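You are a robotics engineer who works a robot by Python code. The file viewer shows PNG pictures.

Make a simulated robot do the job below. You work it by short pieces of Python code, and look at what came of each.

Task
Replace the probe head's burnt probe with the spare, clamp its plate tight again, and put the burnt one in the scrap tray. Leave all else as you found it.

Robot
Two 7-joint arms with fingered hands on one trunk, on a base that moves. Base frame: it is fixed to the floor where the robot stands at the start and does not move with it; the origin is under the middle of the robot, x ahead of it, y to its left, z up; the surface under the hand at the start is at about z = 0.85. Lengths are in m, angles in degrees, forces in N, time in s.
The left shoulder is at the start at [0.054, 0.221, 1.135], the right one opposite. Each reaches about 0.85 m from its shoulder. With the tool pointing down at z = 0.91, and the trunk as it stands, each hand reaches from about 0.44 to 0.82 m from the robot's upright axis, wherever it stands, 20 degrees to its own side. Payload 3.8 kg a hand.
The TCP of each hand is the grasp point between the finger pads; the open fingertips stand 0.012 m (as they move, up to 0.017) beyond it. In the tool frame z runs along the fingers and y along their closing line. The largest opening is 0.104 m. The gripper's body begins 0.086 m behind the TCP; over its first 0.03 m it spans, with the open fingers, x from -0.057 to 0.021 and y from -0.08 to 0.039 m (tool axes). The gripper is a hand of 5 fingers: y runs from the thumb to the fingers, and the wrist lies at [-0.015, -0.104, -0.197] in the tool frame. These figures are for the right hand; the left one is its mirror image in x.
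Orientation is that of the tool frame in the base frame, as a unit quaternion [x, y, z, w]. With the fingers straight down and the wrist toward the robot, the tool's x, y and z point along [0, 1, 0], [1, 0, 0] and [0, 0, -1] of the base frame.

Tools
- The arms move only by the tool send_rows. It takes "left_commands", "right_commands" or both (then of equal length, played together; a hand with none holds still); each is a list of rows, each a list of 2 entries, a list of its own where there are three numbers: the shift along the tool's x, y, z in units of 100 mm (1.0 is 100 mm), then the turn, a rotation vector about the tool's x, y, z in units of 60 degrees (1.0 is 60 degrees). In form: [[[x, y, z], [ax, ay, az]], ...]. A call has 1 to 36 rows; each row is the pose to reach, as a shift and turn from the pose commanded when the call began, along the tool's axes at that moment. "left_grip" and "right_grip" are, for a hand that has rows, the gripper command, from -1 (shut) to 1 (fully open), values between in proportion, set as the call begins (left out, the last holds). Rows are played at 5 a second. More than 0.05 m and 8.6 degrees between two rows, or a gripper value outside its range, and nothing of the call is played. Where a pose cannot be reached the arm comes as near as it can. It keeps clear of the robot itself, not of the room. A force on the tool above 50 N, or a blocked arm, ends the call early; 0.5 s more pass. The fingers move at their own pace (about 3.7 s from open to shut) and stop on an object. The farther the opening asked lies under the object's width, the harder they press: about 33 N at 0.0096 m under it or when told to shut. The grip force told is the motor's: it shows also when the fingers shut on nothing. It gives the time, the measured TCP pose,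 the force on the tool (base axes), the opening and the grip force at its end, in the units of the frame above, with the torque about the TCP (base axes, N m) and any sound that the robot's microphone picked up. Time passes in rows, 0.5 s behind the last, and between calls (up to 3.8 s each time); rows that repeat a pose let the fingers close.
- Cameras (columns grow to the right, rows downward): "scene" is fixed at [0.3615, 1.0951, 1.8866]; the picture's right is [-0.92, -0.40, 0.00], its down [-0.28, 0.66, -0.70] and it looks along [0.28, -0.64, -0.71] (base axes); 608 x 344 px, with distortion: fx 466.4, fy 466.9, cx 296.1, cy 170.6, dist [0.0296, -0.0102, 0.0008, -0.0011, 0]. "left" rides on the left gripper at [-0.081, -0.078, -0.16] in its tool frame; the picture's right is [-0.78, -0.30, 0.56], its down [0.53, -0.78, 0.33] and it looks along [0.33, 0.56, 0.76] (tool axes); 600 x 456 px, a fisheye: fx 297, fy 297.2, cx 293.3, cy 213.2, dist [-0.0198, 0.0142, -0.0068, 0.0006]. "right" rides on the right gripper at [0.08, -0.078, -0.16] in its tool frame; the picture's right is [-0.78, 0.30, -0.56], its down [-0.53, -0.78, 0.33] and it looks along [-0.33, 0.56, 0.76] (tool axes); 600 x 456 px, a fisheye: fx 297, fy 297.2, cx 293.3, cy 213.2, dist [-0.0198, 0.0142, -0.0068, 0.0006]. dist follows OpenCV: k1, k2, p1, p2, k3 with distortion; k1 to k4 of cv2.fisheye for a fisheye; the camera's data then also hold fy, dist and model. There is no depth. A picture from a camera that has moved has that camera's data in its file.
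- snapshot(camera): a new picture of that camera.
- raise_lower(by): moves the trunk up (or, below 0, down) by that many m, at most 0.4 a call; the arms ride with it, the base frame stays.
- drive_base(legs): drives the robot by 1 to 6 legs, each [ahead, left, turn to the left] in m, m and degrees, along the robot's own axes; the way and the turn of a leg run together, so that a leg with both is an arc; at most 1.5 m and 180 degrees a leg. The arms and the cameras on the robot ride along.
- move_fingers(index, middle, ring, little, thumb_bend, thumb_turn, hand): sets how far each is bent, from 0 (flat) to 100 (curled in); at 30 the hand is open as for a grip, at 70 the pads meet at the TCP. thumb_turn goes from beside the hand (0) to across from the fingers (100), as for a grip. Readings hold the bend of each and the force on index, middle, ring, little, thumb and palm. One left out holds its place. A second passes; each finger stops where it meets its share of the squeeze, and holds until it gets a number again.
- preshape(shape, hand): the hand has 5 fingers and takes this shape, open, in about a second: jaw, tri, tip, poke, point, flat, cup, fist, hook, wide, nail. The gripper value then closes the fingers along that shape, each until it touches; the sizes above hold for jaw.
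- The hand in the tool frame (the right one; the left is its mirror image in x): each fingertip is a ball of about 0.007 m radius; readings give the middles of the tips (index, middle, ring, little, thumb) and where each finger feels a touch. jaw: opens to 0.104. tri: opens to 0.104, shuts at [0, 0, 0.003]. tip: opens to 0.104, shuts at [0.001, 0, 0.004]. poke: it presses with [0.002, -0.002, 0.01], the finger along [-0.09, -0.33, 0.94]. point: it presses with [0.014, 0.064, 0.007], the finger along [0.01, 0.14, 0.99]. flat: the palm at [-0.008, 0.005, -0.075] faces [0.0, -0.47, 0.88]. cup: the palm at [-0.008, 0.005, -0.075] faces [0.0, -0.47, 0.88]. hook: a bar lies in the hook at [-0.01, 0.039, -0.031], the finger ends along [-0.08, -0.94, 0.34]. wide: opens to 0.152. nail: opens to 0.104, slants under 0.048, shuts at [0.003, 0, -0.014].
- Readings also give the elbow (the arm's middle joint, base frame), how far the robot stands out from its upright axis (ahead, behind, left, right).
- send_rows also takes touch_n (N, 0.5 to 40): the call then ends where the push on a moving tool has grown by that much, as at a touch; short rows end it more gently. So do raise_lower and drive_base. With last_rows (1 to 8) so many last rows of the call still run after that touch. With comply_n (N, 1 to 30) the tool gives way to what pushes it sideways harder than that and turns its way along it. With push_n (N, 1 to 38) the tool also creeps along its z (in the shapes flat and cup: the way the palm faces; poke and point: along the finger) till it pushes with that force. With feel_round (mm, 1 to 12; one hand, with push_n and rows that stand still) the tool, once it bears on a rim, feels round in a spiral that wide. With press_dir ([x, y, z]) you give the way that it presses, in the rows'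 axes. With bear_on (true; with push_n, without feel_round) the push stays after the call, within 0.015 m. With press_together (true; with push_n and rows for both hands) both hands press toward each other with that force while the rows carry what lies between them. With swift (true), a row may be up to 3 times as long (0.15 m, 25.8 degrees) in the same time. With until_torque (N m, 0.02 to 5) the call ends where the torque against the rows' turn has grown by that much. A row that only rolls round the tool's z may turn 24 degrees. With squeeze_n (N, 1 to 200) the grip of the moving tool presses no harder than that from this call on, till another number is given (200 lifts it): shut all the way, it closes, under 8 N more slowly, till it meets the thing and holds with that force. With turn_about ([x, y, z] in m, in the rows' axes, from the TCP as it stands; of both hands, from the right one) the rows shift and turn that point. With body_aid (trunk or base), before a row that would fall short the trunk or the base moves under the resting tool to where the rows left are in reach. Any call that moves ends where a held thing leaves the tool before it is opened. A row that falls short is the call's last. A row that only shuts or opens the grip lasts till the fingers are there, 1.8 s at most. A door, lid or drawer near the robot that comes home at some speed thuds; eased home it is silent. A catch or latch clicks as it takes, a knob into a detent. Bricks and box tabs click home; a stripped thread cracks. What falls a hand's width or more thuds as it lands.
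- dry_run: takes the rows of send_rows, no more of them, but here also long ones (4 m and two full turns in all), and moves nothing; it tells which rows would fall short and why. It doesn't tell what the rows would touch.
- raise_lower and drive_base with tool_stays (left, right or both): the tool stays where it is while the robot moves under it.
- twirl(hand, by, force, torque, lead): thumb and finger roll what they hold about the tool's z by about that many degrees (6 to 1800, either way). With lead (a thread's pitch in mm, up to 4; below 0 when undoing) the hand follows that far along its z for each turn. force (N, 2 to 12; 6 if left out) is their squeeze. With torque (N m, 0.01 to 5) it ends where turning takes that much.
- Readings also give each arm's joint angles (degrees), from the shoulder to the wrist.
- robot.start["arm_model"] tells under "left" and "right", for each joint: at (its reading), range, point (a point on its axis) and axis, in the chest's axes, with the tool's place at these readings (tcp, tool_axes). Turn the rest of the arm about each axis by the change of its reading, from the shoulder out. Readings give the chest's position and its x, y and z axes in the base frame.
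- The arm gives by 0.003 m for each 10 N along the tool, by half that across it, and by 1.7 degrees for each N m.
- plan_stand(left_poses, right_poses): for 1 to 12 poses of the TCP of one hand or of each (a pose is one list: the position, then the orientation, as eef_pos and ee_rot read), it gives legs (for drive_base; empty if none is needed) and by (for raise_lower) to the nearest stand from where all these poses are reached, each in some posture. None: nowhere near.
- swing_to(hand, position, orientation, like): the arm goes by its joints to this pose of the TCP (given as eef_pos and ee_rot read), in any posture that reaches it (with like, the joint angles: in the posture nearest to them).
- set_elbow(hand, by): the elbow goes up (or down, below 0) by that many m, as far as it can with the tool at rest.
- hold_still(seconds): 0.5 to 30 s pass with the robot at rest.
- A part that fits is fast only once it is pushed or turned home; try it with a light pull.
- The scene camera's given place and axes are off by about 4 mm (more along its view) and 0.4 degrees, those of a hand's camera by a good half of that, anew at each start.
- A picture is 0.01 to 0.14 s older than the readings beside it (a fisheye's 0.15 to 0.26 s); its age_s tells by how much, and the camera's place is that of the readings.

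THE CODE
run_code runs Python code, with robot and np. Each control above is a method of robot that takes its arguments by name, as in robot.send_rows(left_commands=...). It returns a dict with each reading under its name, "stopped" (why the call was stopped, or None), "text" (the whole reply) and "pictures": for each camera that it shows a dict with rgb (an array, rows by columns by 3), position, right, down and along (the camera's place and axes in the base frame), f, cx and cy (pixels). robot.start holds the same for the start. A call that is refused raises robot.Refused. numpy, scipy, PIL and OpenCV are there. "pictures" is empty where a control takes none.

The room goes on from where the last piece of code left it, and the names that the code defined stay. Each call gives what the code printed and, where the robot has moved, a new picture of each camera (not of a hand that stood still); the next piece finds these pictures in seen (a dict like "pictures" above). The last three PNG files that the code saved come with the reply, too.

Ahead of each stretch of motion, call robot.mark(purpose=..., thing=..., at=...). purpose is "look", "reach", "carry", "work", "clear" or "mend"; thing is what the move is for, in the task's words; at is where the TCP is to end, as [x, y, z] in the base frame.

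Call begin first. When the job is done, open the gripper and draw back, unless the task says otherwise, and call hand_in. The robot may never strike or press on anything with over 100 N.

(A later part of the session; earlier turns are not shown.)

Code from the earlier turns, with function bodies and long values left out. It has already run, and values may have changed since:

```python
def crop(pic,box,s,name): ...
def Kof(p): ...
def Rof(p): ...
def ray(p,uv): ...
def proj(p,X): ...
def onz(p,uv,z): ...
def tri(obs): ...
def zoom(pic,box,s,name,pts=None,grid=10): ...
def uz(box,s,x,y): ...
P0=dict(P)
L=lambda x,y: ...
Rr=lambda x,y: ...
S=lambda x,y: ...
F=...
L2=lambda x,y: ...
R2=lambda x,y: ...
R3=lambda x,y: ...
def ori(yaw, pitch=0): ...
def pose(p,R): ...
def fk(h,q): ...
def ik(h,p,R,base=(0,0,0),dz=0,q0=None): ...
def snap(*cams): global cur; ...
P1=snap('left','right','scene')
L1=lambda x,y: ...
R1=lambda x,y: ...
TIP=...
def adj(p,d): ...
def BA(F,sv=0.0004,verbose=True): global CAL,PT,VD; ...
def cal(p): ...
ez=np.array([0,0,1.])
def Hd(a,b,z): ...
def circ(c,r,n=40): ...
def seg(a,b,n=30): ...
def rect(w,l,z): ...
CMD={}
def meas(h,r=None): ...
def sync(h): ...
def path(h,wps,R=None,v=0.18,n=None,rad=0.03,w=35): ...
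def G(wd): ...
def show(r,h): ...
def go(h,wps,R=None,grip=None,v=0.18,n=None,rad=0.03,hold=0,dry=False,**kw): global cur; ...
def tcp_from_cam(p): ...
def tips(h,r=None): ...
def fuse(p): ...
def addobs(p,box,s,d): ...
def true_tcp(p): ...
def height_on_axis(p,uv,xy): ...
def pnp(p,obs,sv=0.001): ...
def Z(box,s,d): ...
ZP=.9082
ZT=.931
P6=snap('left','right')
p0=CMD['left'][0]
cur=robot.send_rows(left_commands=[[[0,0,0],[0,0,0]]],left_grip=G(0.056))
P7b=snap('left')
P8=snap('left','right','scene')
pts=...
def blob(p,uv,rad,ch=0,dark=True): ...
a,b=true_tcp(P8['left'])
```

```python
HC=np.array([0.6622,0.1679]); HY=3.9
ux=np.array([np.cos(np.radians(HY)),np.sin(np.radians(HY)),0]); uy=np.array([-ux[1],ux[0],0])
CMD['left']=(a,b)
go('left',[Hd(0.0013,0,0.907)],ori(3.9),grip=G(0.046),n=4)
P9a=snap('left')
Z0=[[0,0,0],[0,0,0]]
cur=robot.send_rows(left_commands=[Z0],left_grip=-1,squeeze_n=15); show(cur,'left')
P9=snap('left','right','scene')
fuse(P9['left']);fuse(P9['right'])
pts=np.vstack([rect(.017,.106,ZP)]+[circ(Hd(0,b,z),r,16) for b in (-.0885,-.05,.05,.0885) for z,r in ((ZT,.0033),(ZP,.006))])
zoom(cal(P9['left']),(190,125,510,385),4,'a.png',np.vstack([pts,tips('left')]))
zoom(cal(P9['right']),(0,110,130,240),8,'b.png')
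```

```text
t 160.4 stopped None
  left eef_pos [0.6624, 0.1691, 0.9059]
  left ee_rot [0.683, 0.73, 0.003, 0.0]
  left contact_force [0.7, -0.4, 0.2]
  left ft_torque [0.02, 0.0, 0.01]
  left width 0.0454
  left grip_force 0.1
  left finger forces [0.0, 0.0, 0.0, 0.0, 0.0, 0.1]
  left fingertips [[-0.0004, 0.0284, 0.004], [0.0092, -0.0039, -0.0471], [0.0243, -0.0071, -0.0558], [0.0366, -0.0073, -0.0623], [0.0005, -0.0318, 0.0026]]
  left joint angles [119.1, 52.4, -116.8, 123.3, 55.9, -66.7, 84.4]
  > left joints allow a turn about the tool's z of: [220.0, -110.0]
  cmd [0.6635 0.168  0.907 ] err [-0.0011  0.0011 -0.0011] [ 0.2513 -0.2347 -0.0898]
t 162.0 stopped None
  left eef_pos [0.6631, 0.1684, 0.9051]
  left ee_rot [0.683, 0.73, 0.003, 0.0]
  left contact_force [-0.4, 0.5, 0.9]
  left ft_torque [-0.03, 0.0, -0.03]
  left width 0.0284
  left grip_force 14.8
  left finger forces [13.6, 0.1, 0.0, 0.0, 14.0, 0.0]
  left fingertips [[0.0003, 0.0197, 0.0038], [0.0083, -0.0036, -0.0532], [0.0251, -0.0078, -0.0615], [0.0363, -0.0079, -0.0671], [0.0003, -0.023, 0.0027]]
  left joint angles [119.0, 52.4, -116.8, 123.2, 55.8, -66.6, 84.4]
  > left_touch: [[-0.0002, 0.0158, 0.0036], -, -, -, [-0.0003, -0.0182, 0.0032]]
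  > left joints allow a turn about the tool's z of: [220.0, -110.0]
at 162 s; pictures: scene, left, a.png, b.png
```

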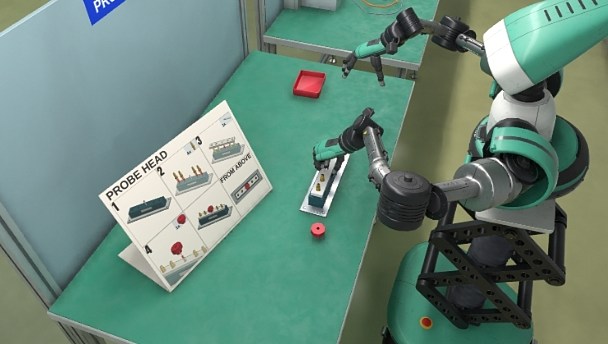

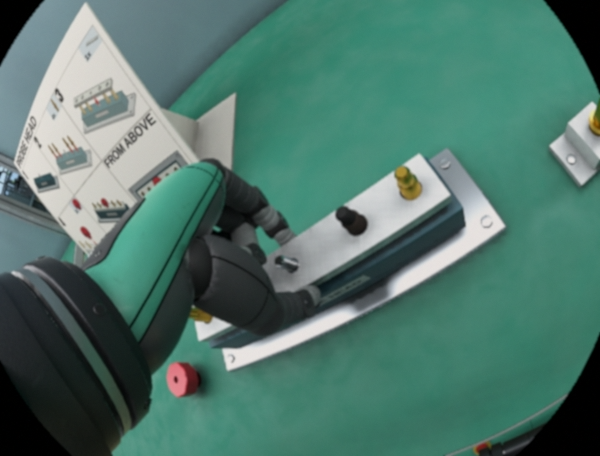

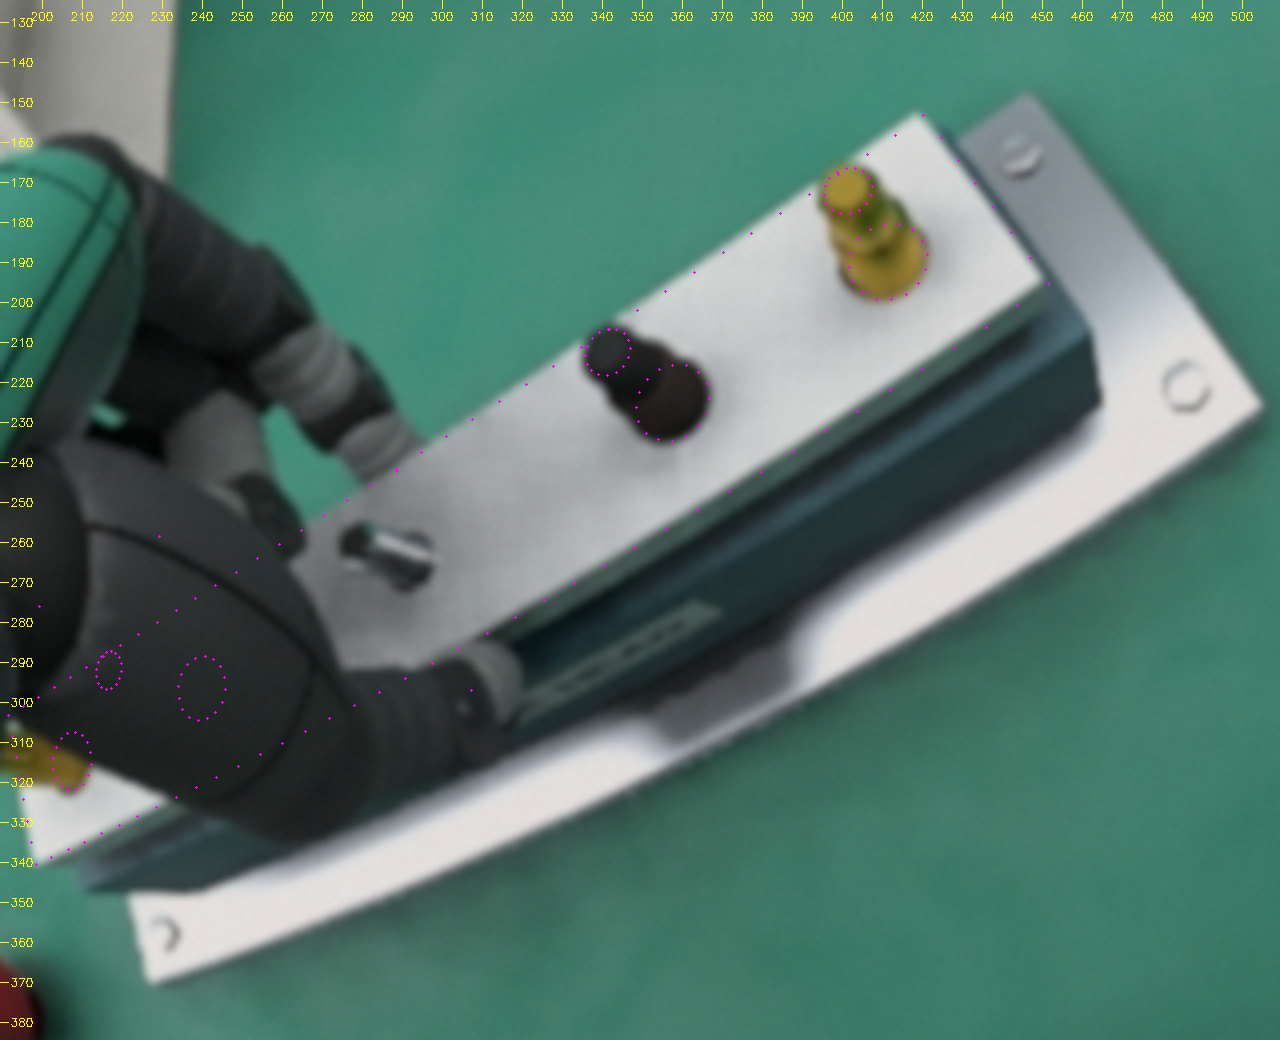

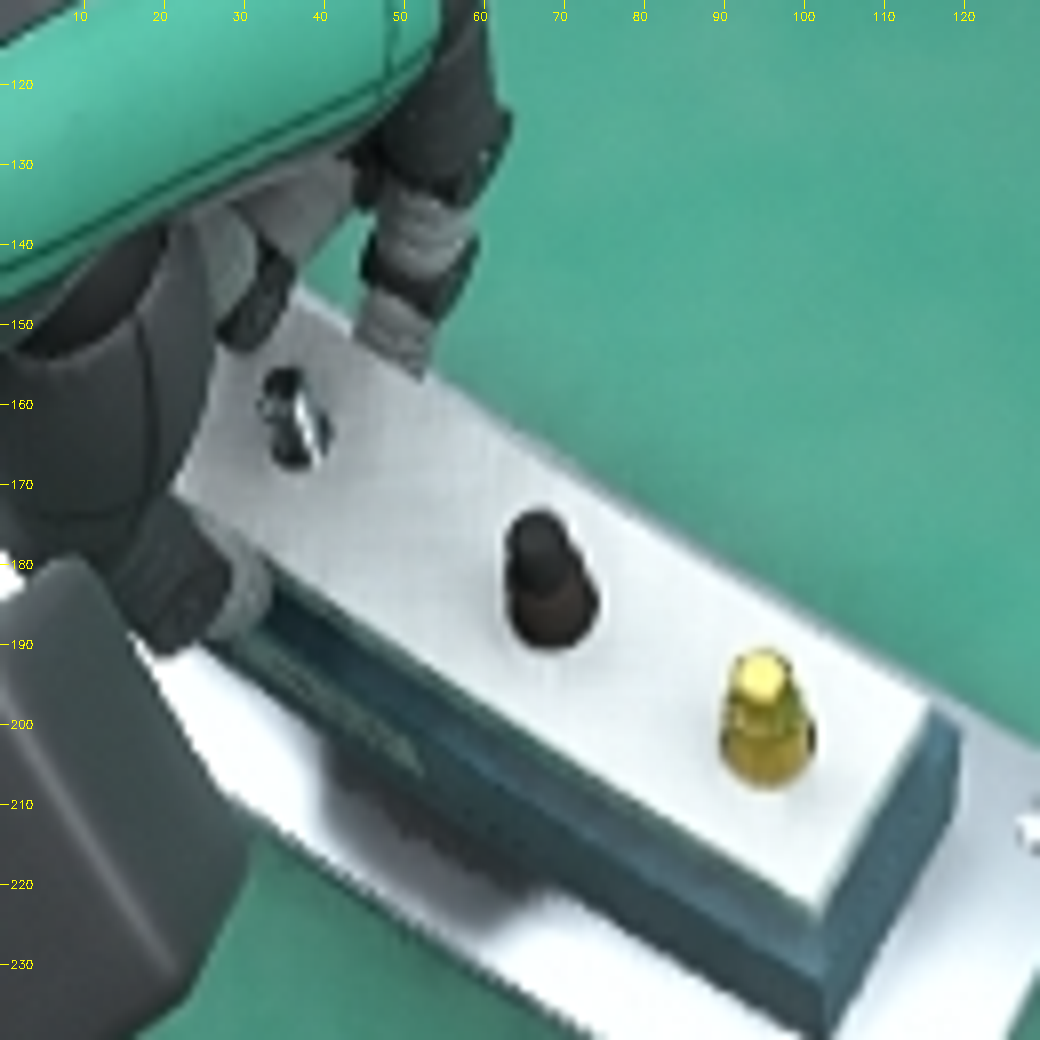

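```python
PLG=CMD['left']
robot.mark(purpose='carry',thing="the probe head's plate",at=[0.6635,0.168,0.952])
go('left',[PLG[0]+[0,0,0.045]],n=10,touch_n=8)
P10=snap('left','right','scene')
fuse(P10['left']);fuse(P10['right'])
zoom(cal(P10['left']),(190,125,510,385),4,'a.png')
zoom(cal(P10['right']),(0,110,130,240),8,'b.png')
zoom(P10['scene'],(290,130,370,225),9,'c.png')
```

```text
t 164.8 stopped None
  left eef_pos [0.6611, 0.167, 0.9522]
  left ee_rot [0.683, 0.73, 0.003, 0.0]
  left contact_force [-0.2, 0.0, -0.4]
  left ft_torque [-0.01, -0.01, -0.02]
  left width 0.0284
  left grip_force 15.2
  left finger forces [13.6, 0.0, 0.0, 0.0, 13.7, 0.0]
  left fingertips [[0.0003, 0.0197, 0.0038], [0.008, -0.0015, -0.0579], [0.0243, -0.0052, -0.0656], [0.0371, -0.0052, -0.0699], [0.0003, -0.023, 0.0027]]
  left joint angles [124.3, 53.1, -114.1, 123.5, 63.2, -69.5, 80.4]
  > left_touch: [[-0.0002, 0.0159, 0.0041], -, -, -, [0.0003, -0.0184, 0.0023]]
  > left joints allow a turn about the tool's z of: [220.0, -130.0]
  cmd [0.6635 0.168  0.952 ] err [-0.0024 -0.001   0.0002] [ 0.2513 -0.2347 -0.0898]
at 165 s; pictures: scene, left, a.png, b.png, c.png
```

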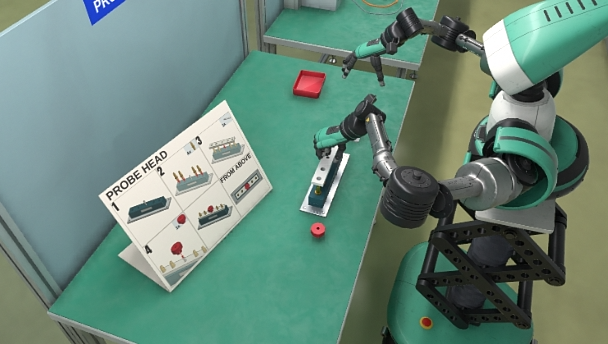

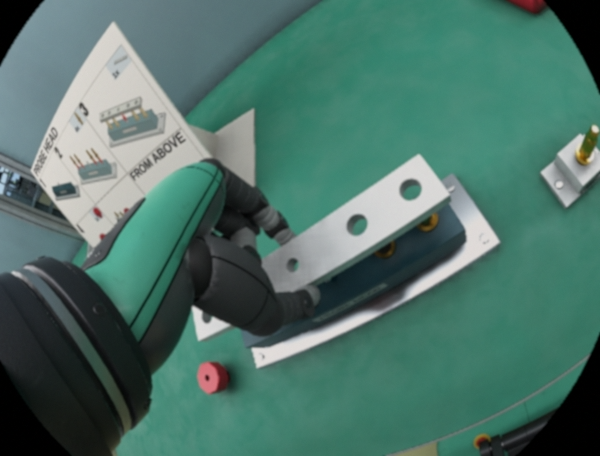

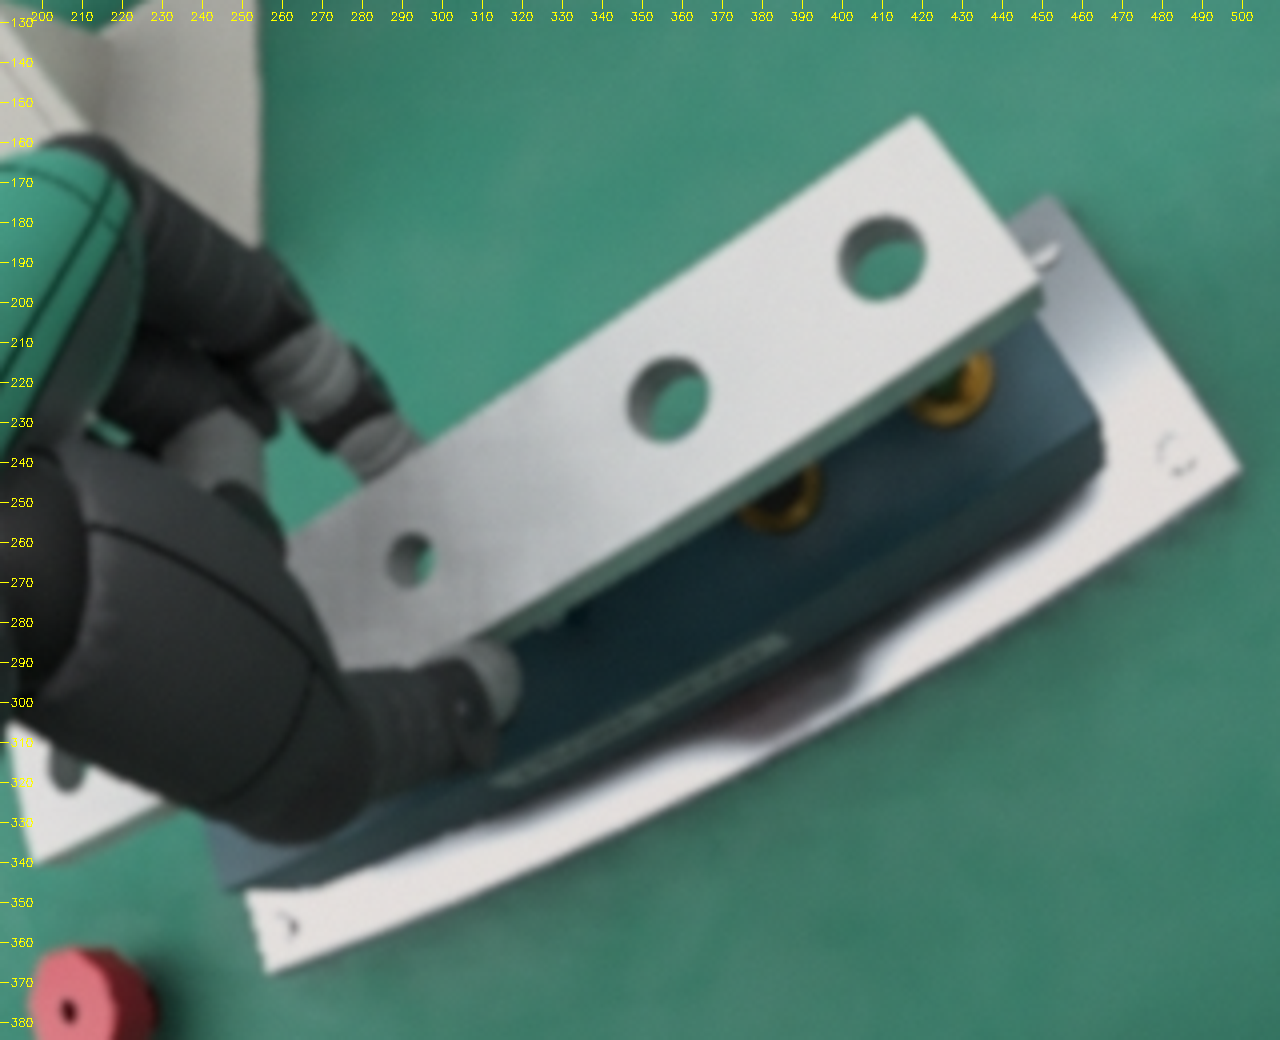

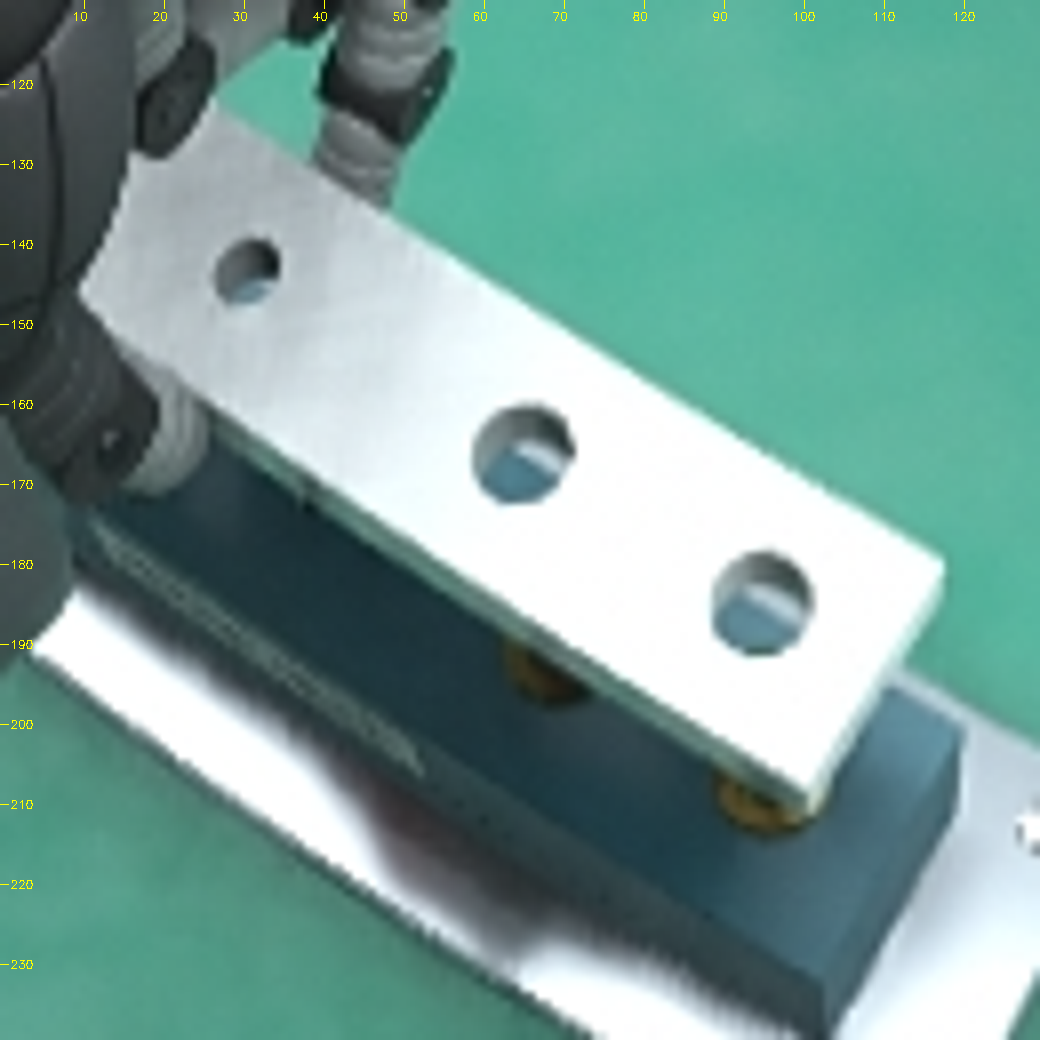

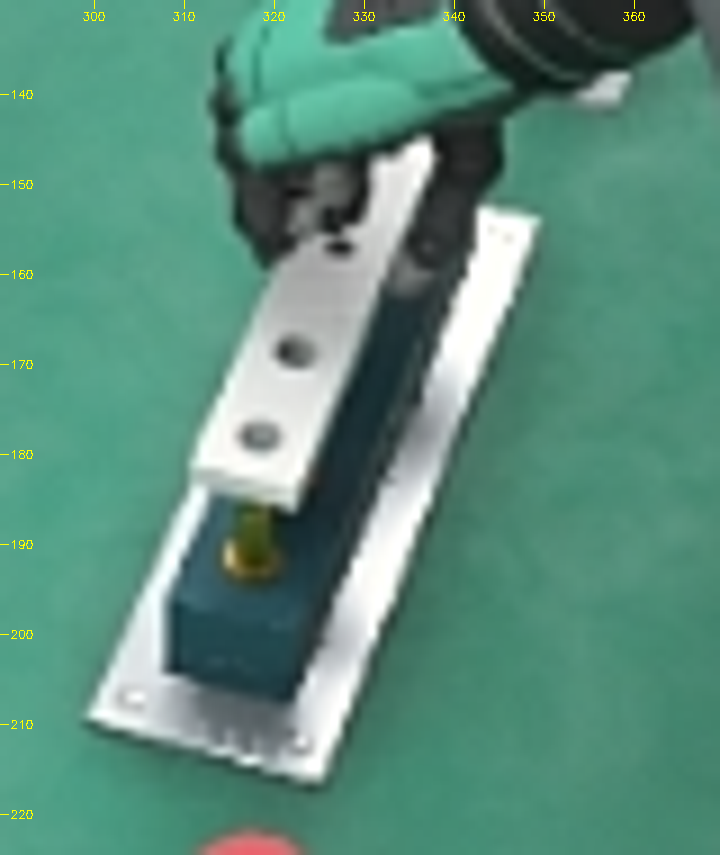

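```python
def go2(lw,rw,lR=None,rR=None,n=8,lg=None,rg=None,dry=False,rad=0.04,**kw):
    global cur
    lr,le=path('left',lw,lR,n=n,rad=rad); rr,re=path('right',rw,rR,n=n,rad=rad)
    if dry: print(robot.dry_run(left_commands=lr,right_commands=rr)['text']); return
    if lg is not None: kw['left_grip']=lg
    if rg is not None: kw['right_grip']=rg
    cur=robot.send_rows(left_commands=lr,right_commands=rr,**kw)
    if cur['stopped']: sync('left');sync('right')
    else: CMD['left']=le;CMD['right']=re
    show(cur,'left');show(cur,'right')
CMD['right']=(np.array([0.6464,-0.0837,1.0670]),ori(0))
S3=Hd(0,-0.05,0)[:2]; RY=20
go2([[0.675,0.37,0.957]],[np.r_[S3+[0,-.01],1.0],np.r_[S3,0.955]],rR=ori(RY),n=9,dry=True)
robot.mark(purpose='reach',thing="the burnt probe",at=[0.666,0.118,0.9165])
cur=robot.preshape(shape='tip',hand='right')
go2([[0.675,0.37,0.957]],[np.r_[S3+[0,-.01],1.0],np.r_[S3,0.955]],rR=ori(RY),n=10,rg=G(0.034))
P11=snap('left','right','scene')
fuse(P11['left']);fuse(P11['right'])
pts=np.vstack([circ(Hd(0,b,z),r,16) for b in (-.0885,-.05,.05,.0885) for z,r in ((ZT,.0033),(.8985,.008))])
zoom(cal(P11['right']),(90,150,390,400),4,'a.png',np.vstack([pts,tips('right')]))
zoom(cal(P11['left']),(400,60,600,300),5,'b.png',np.vstack([pts,tips('right')]))
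```

```text
every row is in reach
left fingertips at the last pose, as now bent (base frame): [[0.694, 0.371, 0.953], [0.671, 0.377, 1.015], [0.667, 0.394, 1.023], [0.667, 0.406, 1.027], [0.651, 0.368, 0.954]]
right fingertips at the last pose, as now bent (base frame): [[0.718, 0.143, 0.953], [0.725, 0.128, 0.952], [0.731, 0.112, 0.956], [0.734, 0.097, 0.975], [0.61, 0.098, 0.954]]
t 168.4 stopped None
  left eef_pos [0.6751, 0.37, 0.9557]
  left ee_rot [0.683, 0.73, 0.003, 0.0]
  left contact_force [0.6, -0.2, -1.3]
  left ft_torque [0.02, 0.0, 0.0]
  left width 0.0284
  left grip_force 15.4
  left finger forces [13.7, 0.0, 0.0, 0.0, 13.7, 0.0]
  left fingertips [[0.0003, 0.0197, 0.0038], [0.008, -0.0015, -0.0579], [0.0243, -0.0052, -0.0656], [0.0371, -0.0052, -0.0699], [0.0003, -0.023, 0.0027]]
  left joint angles [125.1, 83.2, -114.4, 116.3, 69.2, -61.1, 42.4]
  > left_touch: [[0.0011, 0.0152, 0.0037], -, -, -, [0.0, -0.0175, 0.0023]]
  > left joints allow a turn about the tool's z of: [190.0, -150.0]
  > right joints allow a turn about the tool's z of: [100.0, -40.0]
t 168.4 stopped None
  right eef_pos [0.6659, 0.1191, 0.9561]
  right ee_rot [0.573, 0.819, 0.0, 0.002]
  right contact_force [0.6, -0.8, -0.6]
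  right ft_torque [0.02, 0.01, 0.03]
  right width 0.0339
  right grip_force 0.1
  right finger forces [0.0, 0.0, 0.0, 0.2, 0.1, 0.1]
  right fingertips [[0.0005, 0.0232, 0.0043], [-0.0091, -0.0037, -0.0475], [-0.0257, -0.0065, -0.0546], [-0.0365, -0.0078, -0.0608], [-0.0003, -0.0252, 0.003]]
  right joint angles [85.8, 13.9, -74.1, 99.1, -133.1, 85.6, -121.0]
  > left_touch: [[0.0011, 0.0152, 0.0037], -, -, -, [0.0, -0.0175, 0.0023]]
  > left joints allow a turn about the tool's z of: [190.0, -150.0]
  > right joints allow a turn about the tool's z of: [100.0, -40.0]
at 168 s; pictures: scene, right, left, a.png, b.png
```

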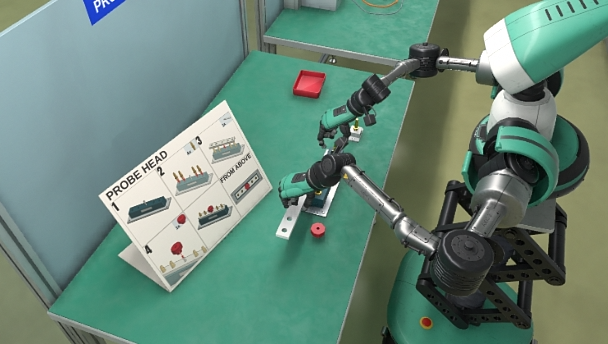

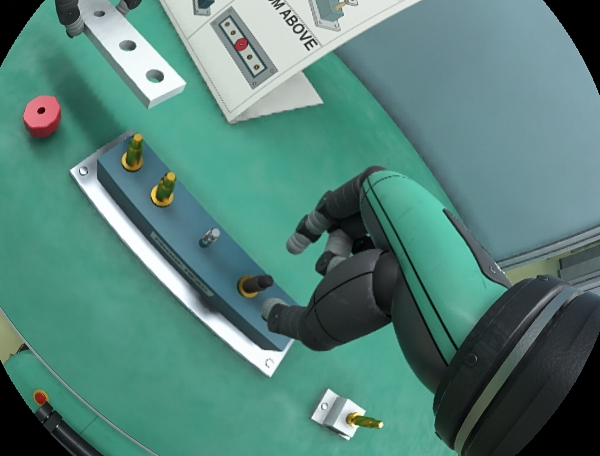

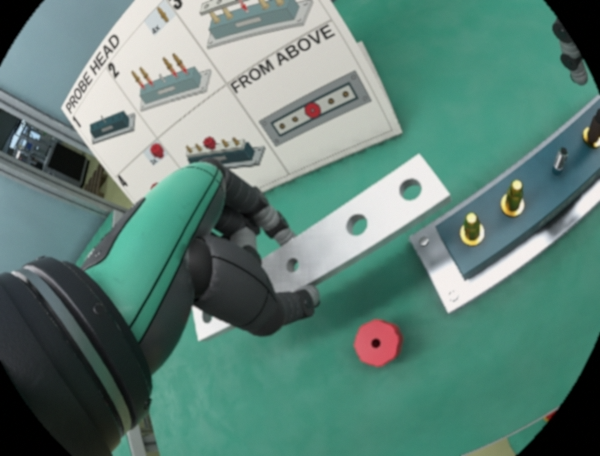

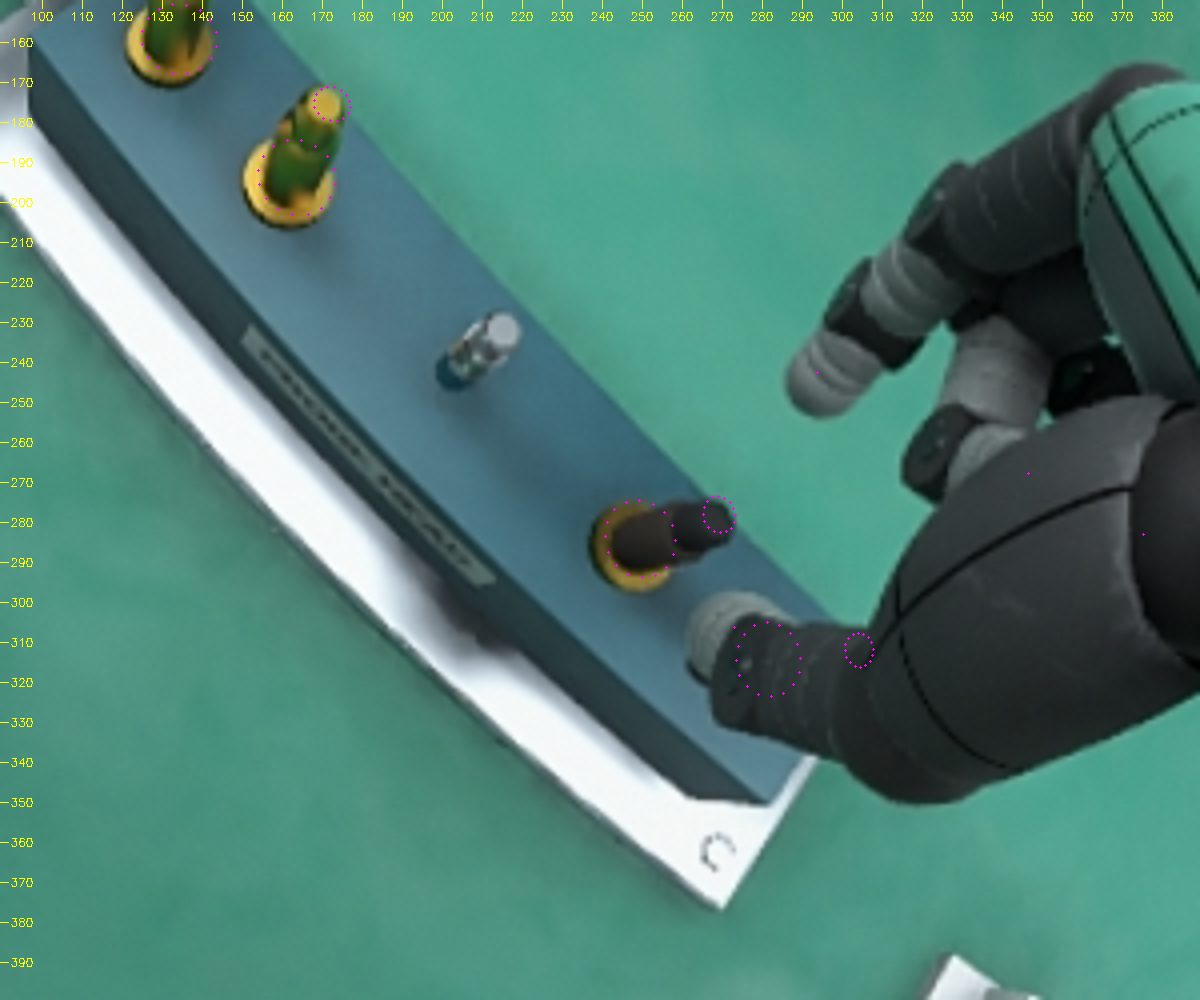

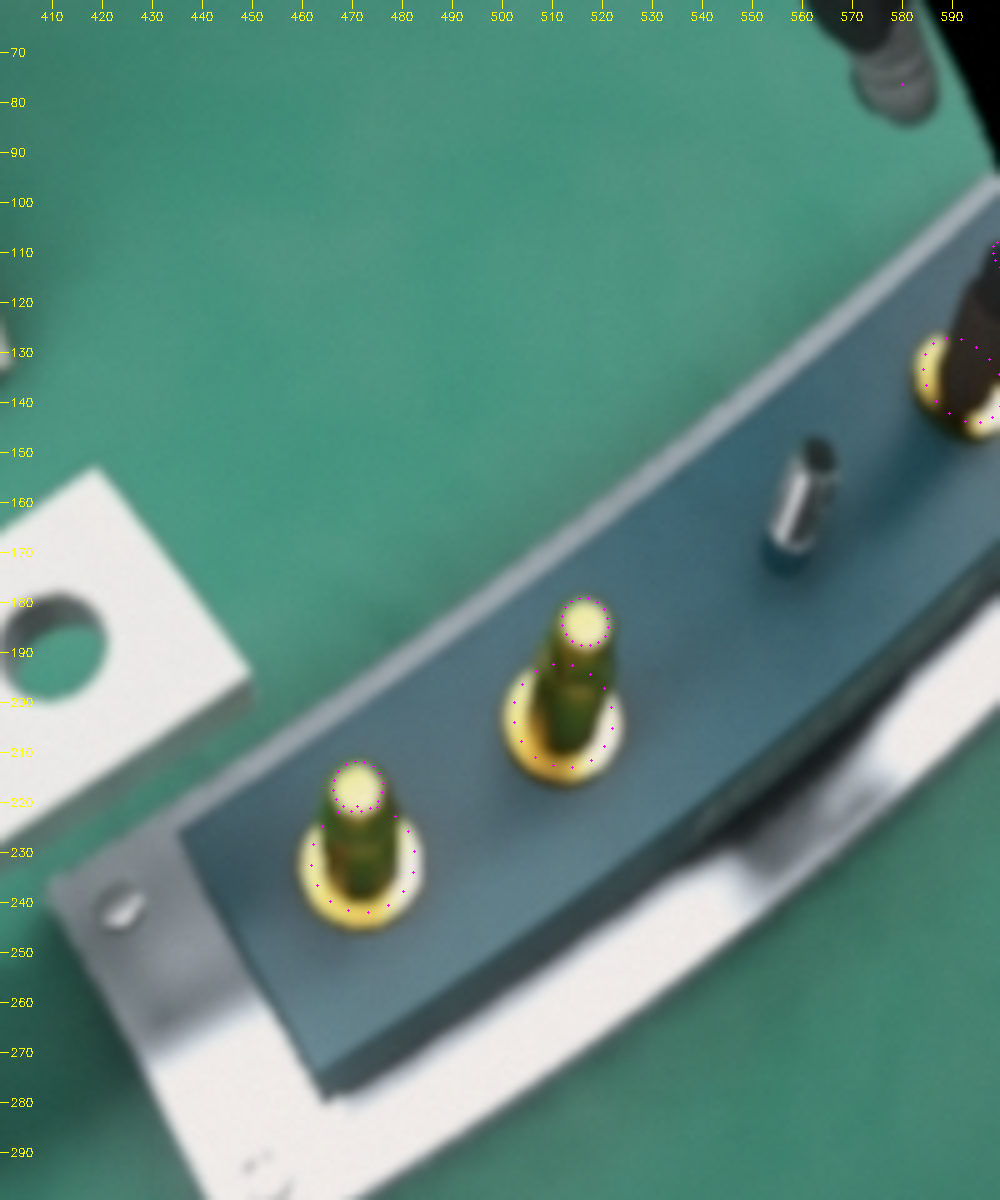

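```python
zoom(P11['right'],(15,85,185,215),6,'a.png')
zoom(P11['right'],(300,380,400,450),10,'b.png')
```

```text
at 168 s; pictures: a.png, b.png
```

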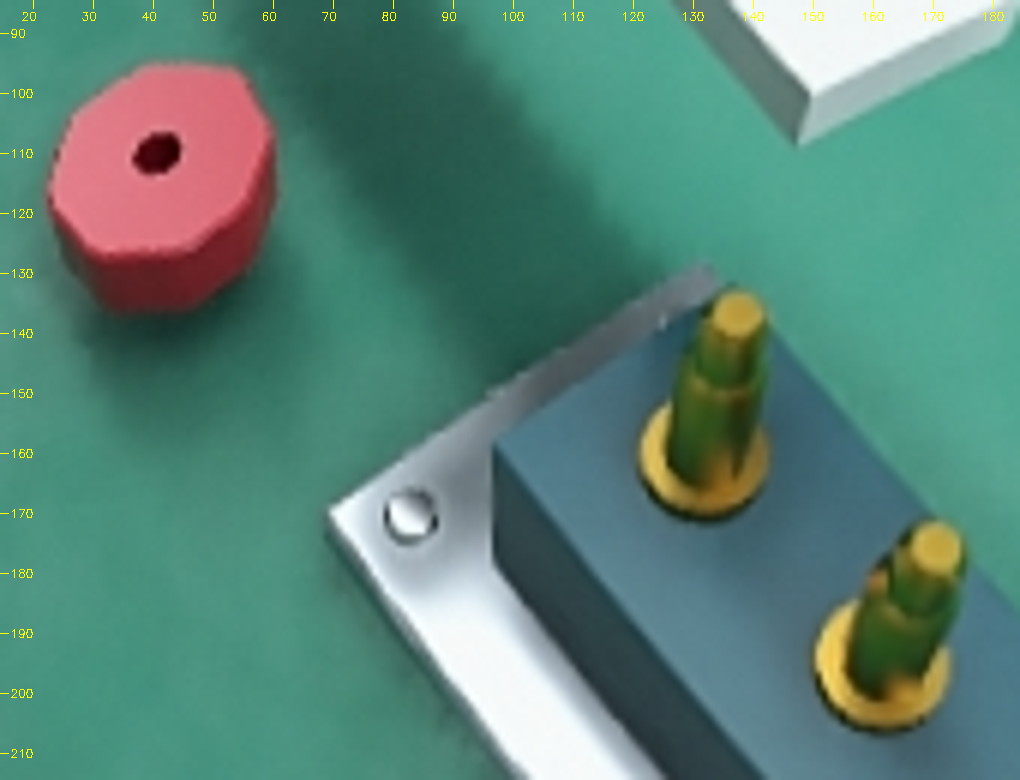

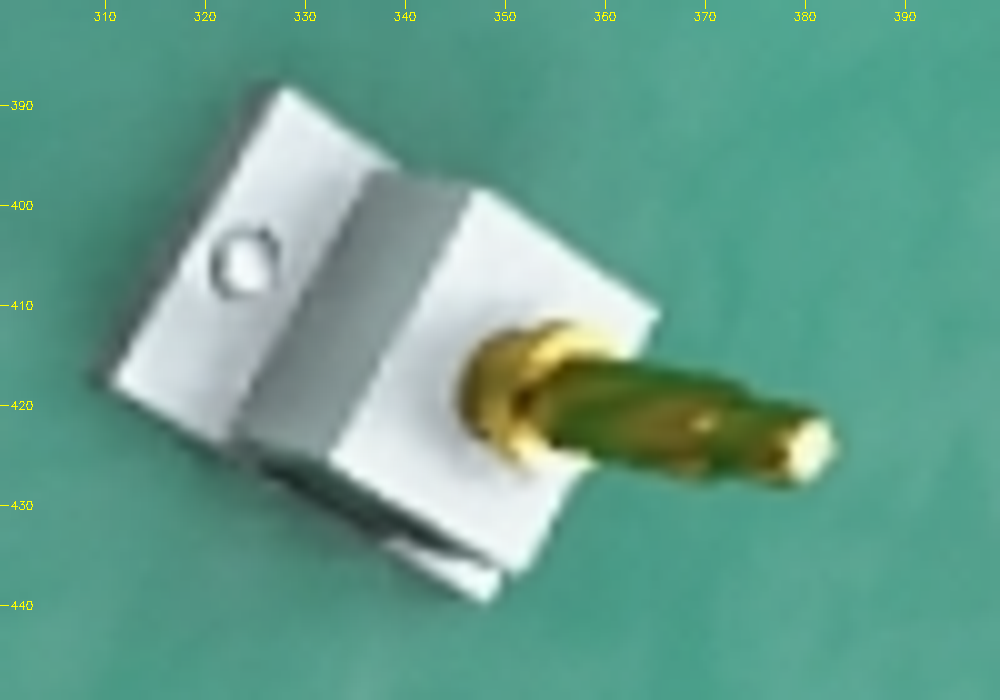

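```python
addobs(P11['right'],(15,85),6,{'p1':(737,314),'p2':(936,547),'nutT':(157,153),'bNL':(327,512),'sNL':(411,516),'blkNLtop':(496,441),'bFL':(706,262)})
addobs(P11['right'],(90,150),4,{'stud':(502,330),'p3':(717,521),'bNR':(722,908),'sNR':(718,852),'blkNRtop':(770,805)})
addobs(P11['right'],(300,380),10,{'sp':(810,449),'hNL':(329,458),'hFL':(477,186),'hNR':(521,573),'hbNL':(111,380),'hbFL':(284,85),'hbNR':(488,604)})
addobs(P11['left'],(400,60),5,{'p1':(357,789),'p2':(585,623),'stud':(819,455),'bFL':(46,883)})
F['nutT'].append((P11['left'],blob(P11['left'],(376,343),8)))
TIP['right'].append((np.array([0.0002,0.023,0.004]),np.array(uz((90,150),4,823,379))))
import time; t=time.time(); BA(F,sv=0.0007,verbose=False); print(time.time()-t)
for k in ('p1','p2','stud','p3','p4','sp','nutT','hNL','hFL','hNR'): print(k,PT[k])
a,b=true_tcp(P11['right']); print('tcp',a,np.degrees((b*ori(RY).inv()).as_rotvec()),VD[id(P11['right'])])
print('holder centre',(PT['hFL']+PT['hNR'])/2)
def probe_pts(top,n=24,axis=None):
    out=[]
    for dz,r in ((0,.0037),(.011,.006),(.0325,.0095),(.0365,.0095)):
        out.append(circ(np.array(top)-dz*(ez if axis is None else axis),r,n))
    return np.vstack(out)
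zoom(cal(P11['right']),(140,160,290,310),7,'a.png',np.vstack([probe_pts(PT[k]) for k in ('p2','p3')]))
zoom(cal(P11['right']),(300,380,400,450),10,'b.png',probe_pts(PT['sp']))
```

```text
rms 0.7685374145681348
[[ 0.0026  0.0012 -0.0016  0.0037 -0.004   0.0009]
 [-0.0001 -0.0032  0.0024 -0.0001  0.0029 -0.0039]
 [ 0.0014 -0.0008  0.0012  0.001   0.0003 -0.0022]]
2.5161571502685547
p1 [0.656  0.2563 0.9308]
p2 [0.6584 0.2178 0.9313]
stud [0.6618 0.1679 0.9241]
p3 [0.6654 0.118  0.9311]
p4 [0.668  0.0798 0.9315]
sp [ 0.6487 -0.0735  0.9172]
nutT [0.6139 0.3615 0.8772]
hNL [ 0.6298 -0.0573  0.8727]
hFL [ 0.6652 -0.0539  0.8739]
hNR [ 0.6323 -0.0933  0.8725]
tcp [0.6669 0.118  0.9548] [-0.0714 -0.0929  0.1311] [ 0.0004 -0.0004  0.0014 -0.0008 -0.0001  0.0007]
holder centre [ 0.6488 -0.0736  0.8732]
at 168 s; pictures: a.png, b.png
```

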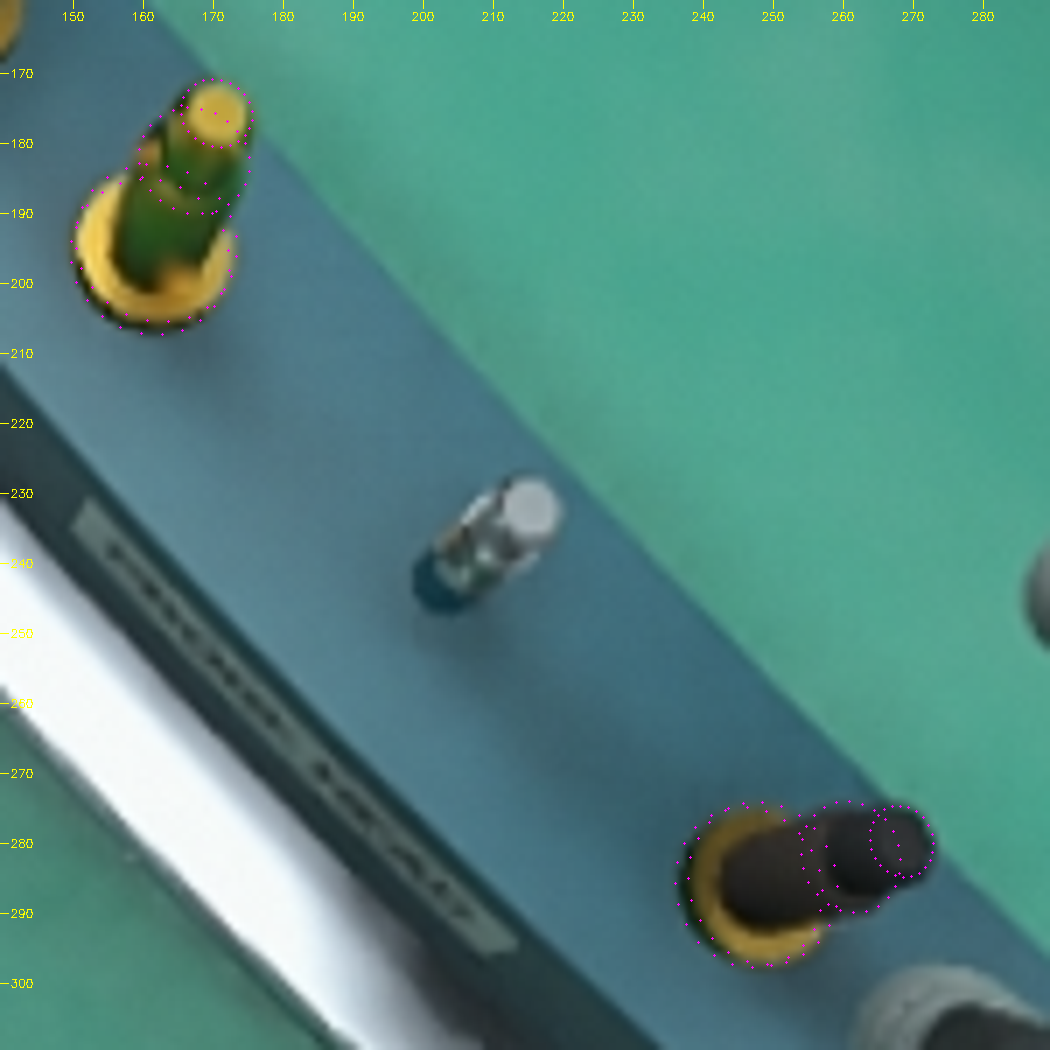

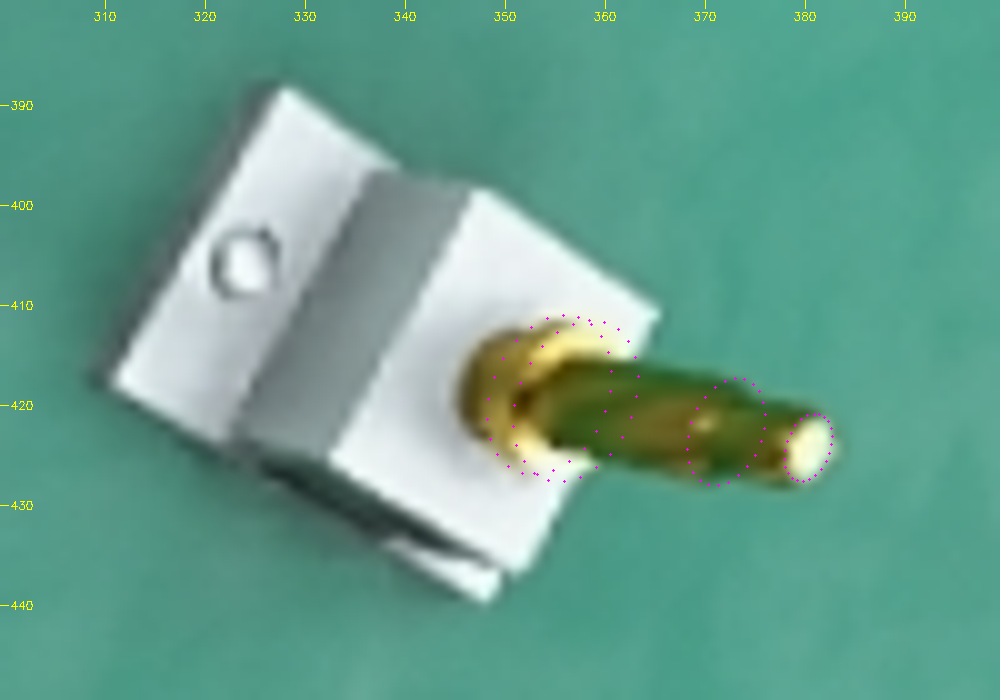

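```python
CMD['right']=(a,b)
S3=PT['p3'][:2].copy()
OFF=-ori(RY).apply([0.0002,-0.001,0])
go('right',[np.r_[S3,0.9150]+OFF],ori(RY),grip=G(0.026),n=5)
P12a=snap('right'); fuse(P12a['right'])
zoom(cal(P12a['right']),(140,150,340,340),6,'a.png',np.vstack([probe_pts(PT[k]) for k in ('p2','p3')]+[tips('right')]))
```

```text
t 169.7 stopped None
  right eef_pos [0.6652, 0.1192, 0.9158]
  right ee_rot [0.573, 0.819, 0.0, 0.002]
  right contact_force [-0.8, 1.0, 0.2]
  right ft_torque [0.02, 0.03, -0.01]
  right width 0.0246
  right grip_force 0.1
  right finger forces [0.0, 0.1, 0.0, 0.0, 0.1, 0.1]
  right fingertips [[-0.0003, 0.0194, 0.0041], [-0.0091, -0.0037, -0.0475], [-0.0257, -0.0065, -0.0546], [-0.0362, -0.0077, -0.0623], [-0.0003, -0.0215, 0.0021]]
  right joint angles [82.8, 14.7, -77.5, 99.2, -136.6, 82.0, -119.5]
  > left_touch: [[-0.0014, 0.0164, 0.0042], -, -, -, [0.0017, -0.0179, 0.0028]]
  > right joints allow a turn about the tool's z of: [100.0, -40.0]
  cmd [0.6664 0.1182 0.915 ] err [-0.0012  0.001   0.0008] [-0.1315 -0.1878  0.0441]
at 170 s; pictures: scene, right, a.png
```

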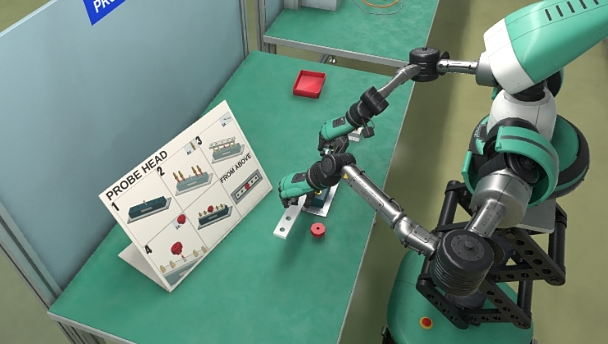

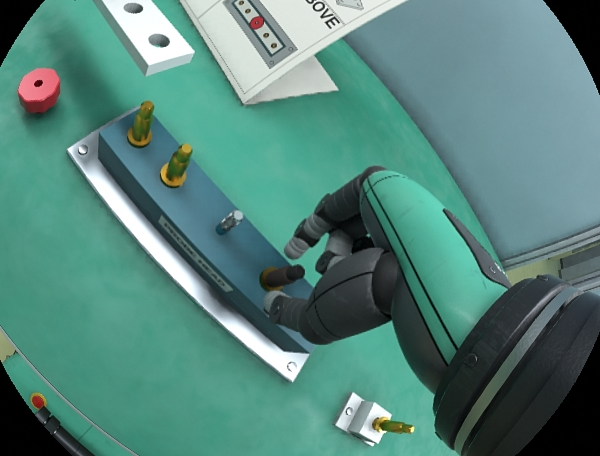

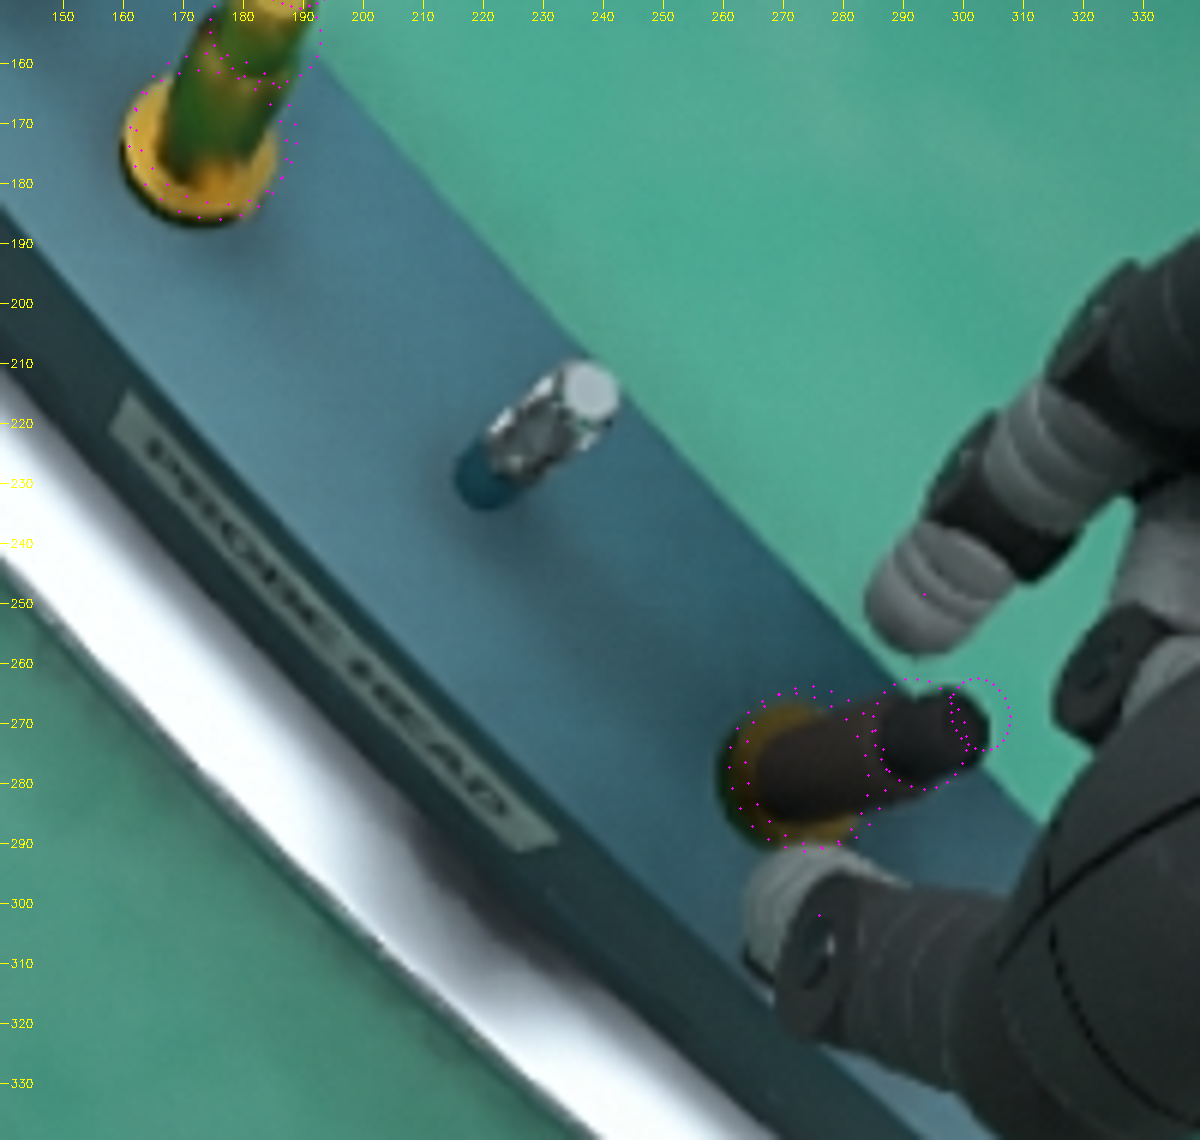

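```python
p=P12a['right']
o=Z((140,150),6,{'stud':(591,390),'p3':(959,726)}); o['nutT']=blob(p,(38,83),7)
a,b=pnp(p,o)
print('probe in tool',b.inv().apply(PT['p3']-a))
zoom(cal(p),(50,90,430,450),3,'a.png',[PT[k] for k in ('p1','p2','sp','bNR','bNL','sNR','sNL','hbFL','hbNL')])
```

```text
pnp [ 0.002  -0.0012 -0.0008 -0.0003 -0.0002 -0.0002] [-0.2  0.2  0.3 -0.2  0.  -0.2]
tcp [0.6661 0.1187 0.9175] [-0.0543 -0.1437 20.1048]
probe in tool [-0.0005 -0.0009 -0.0135]
at 170 s; pictures: a.png
```

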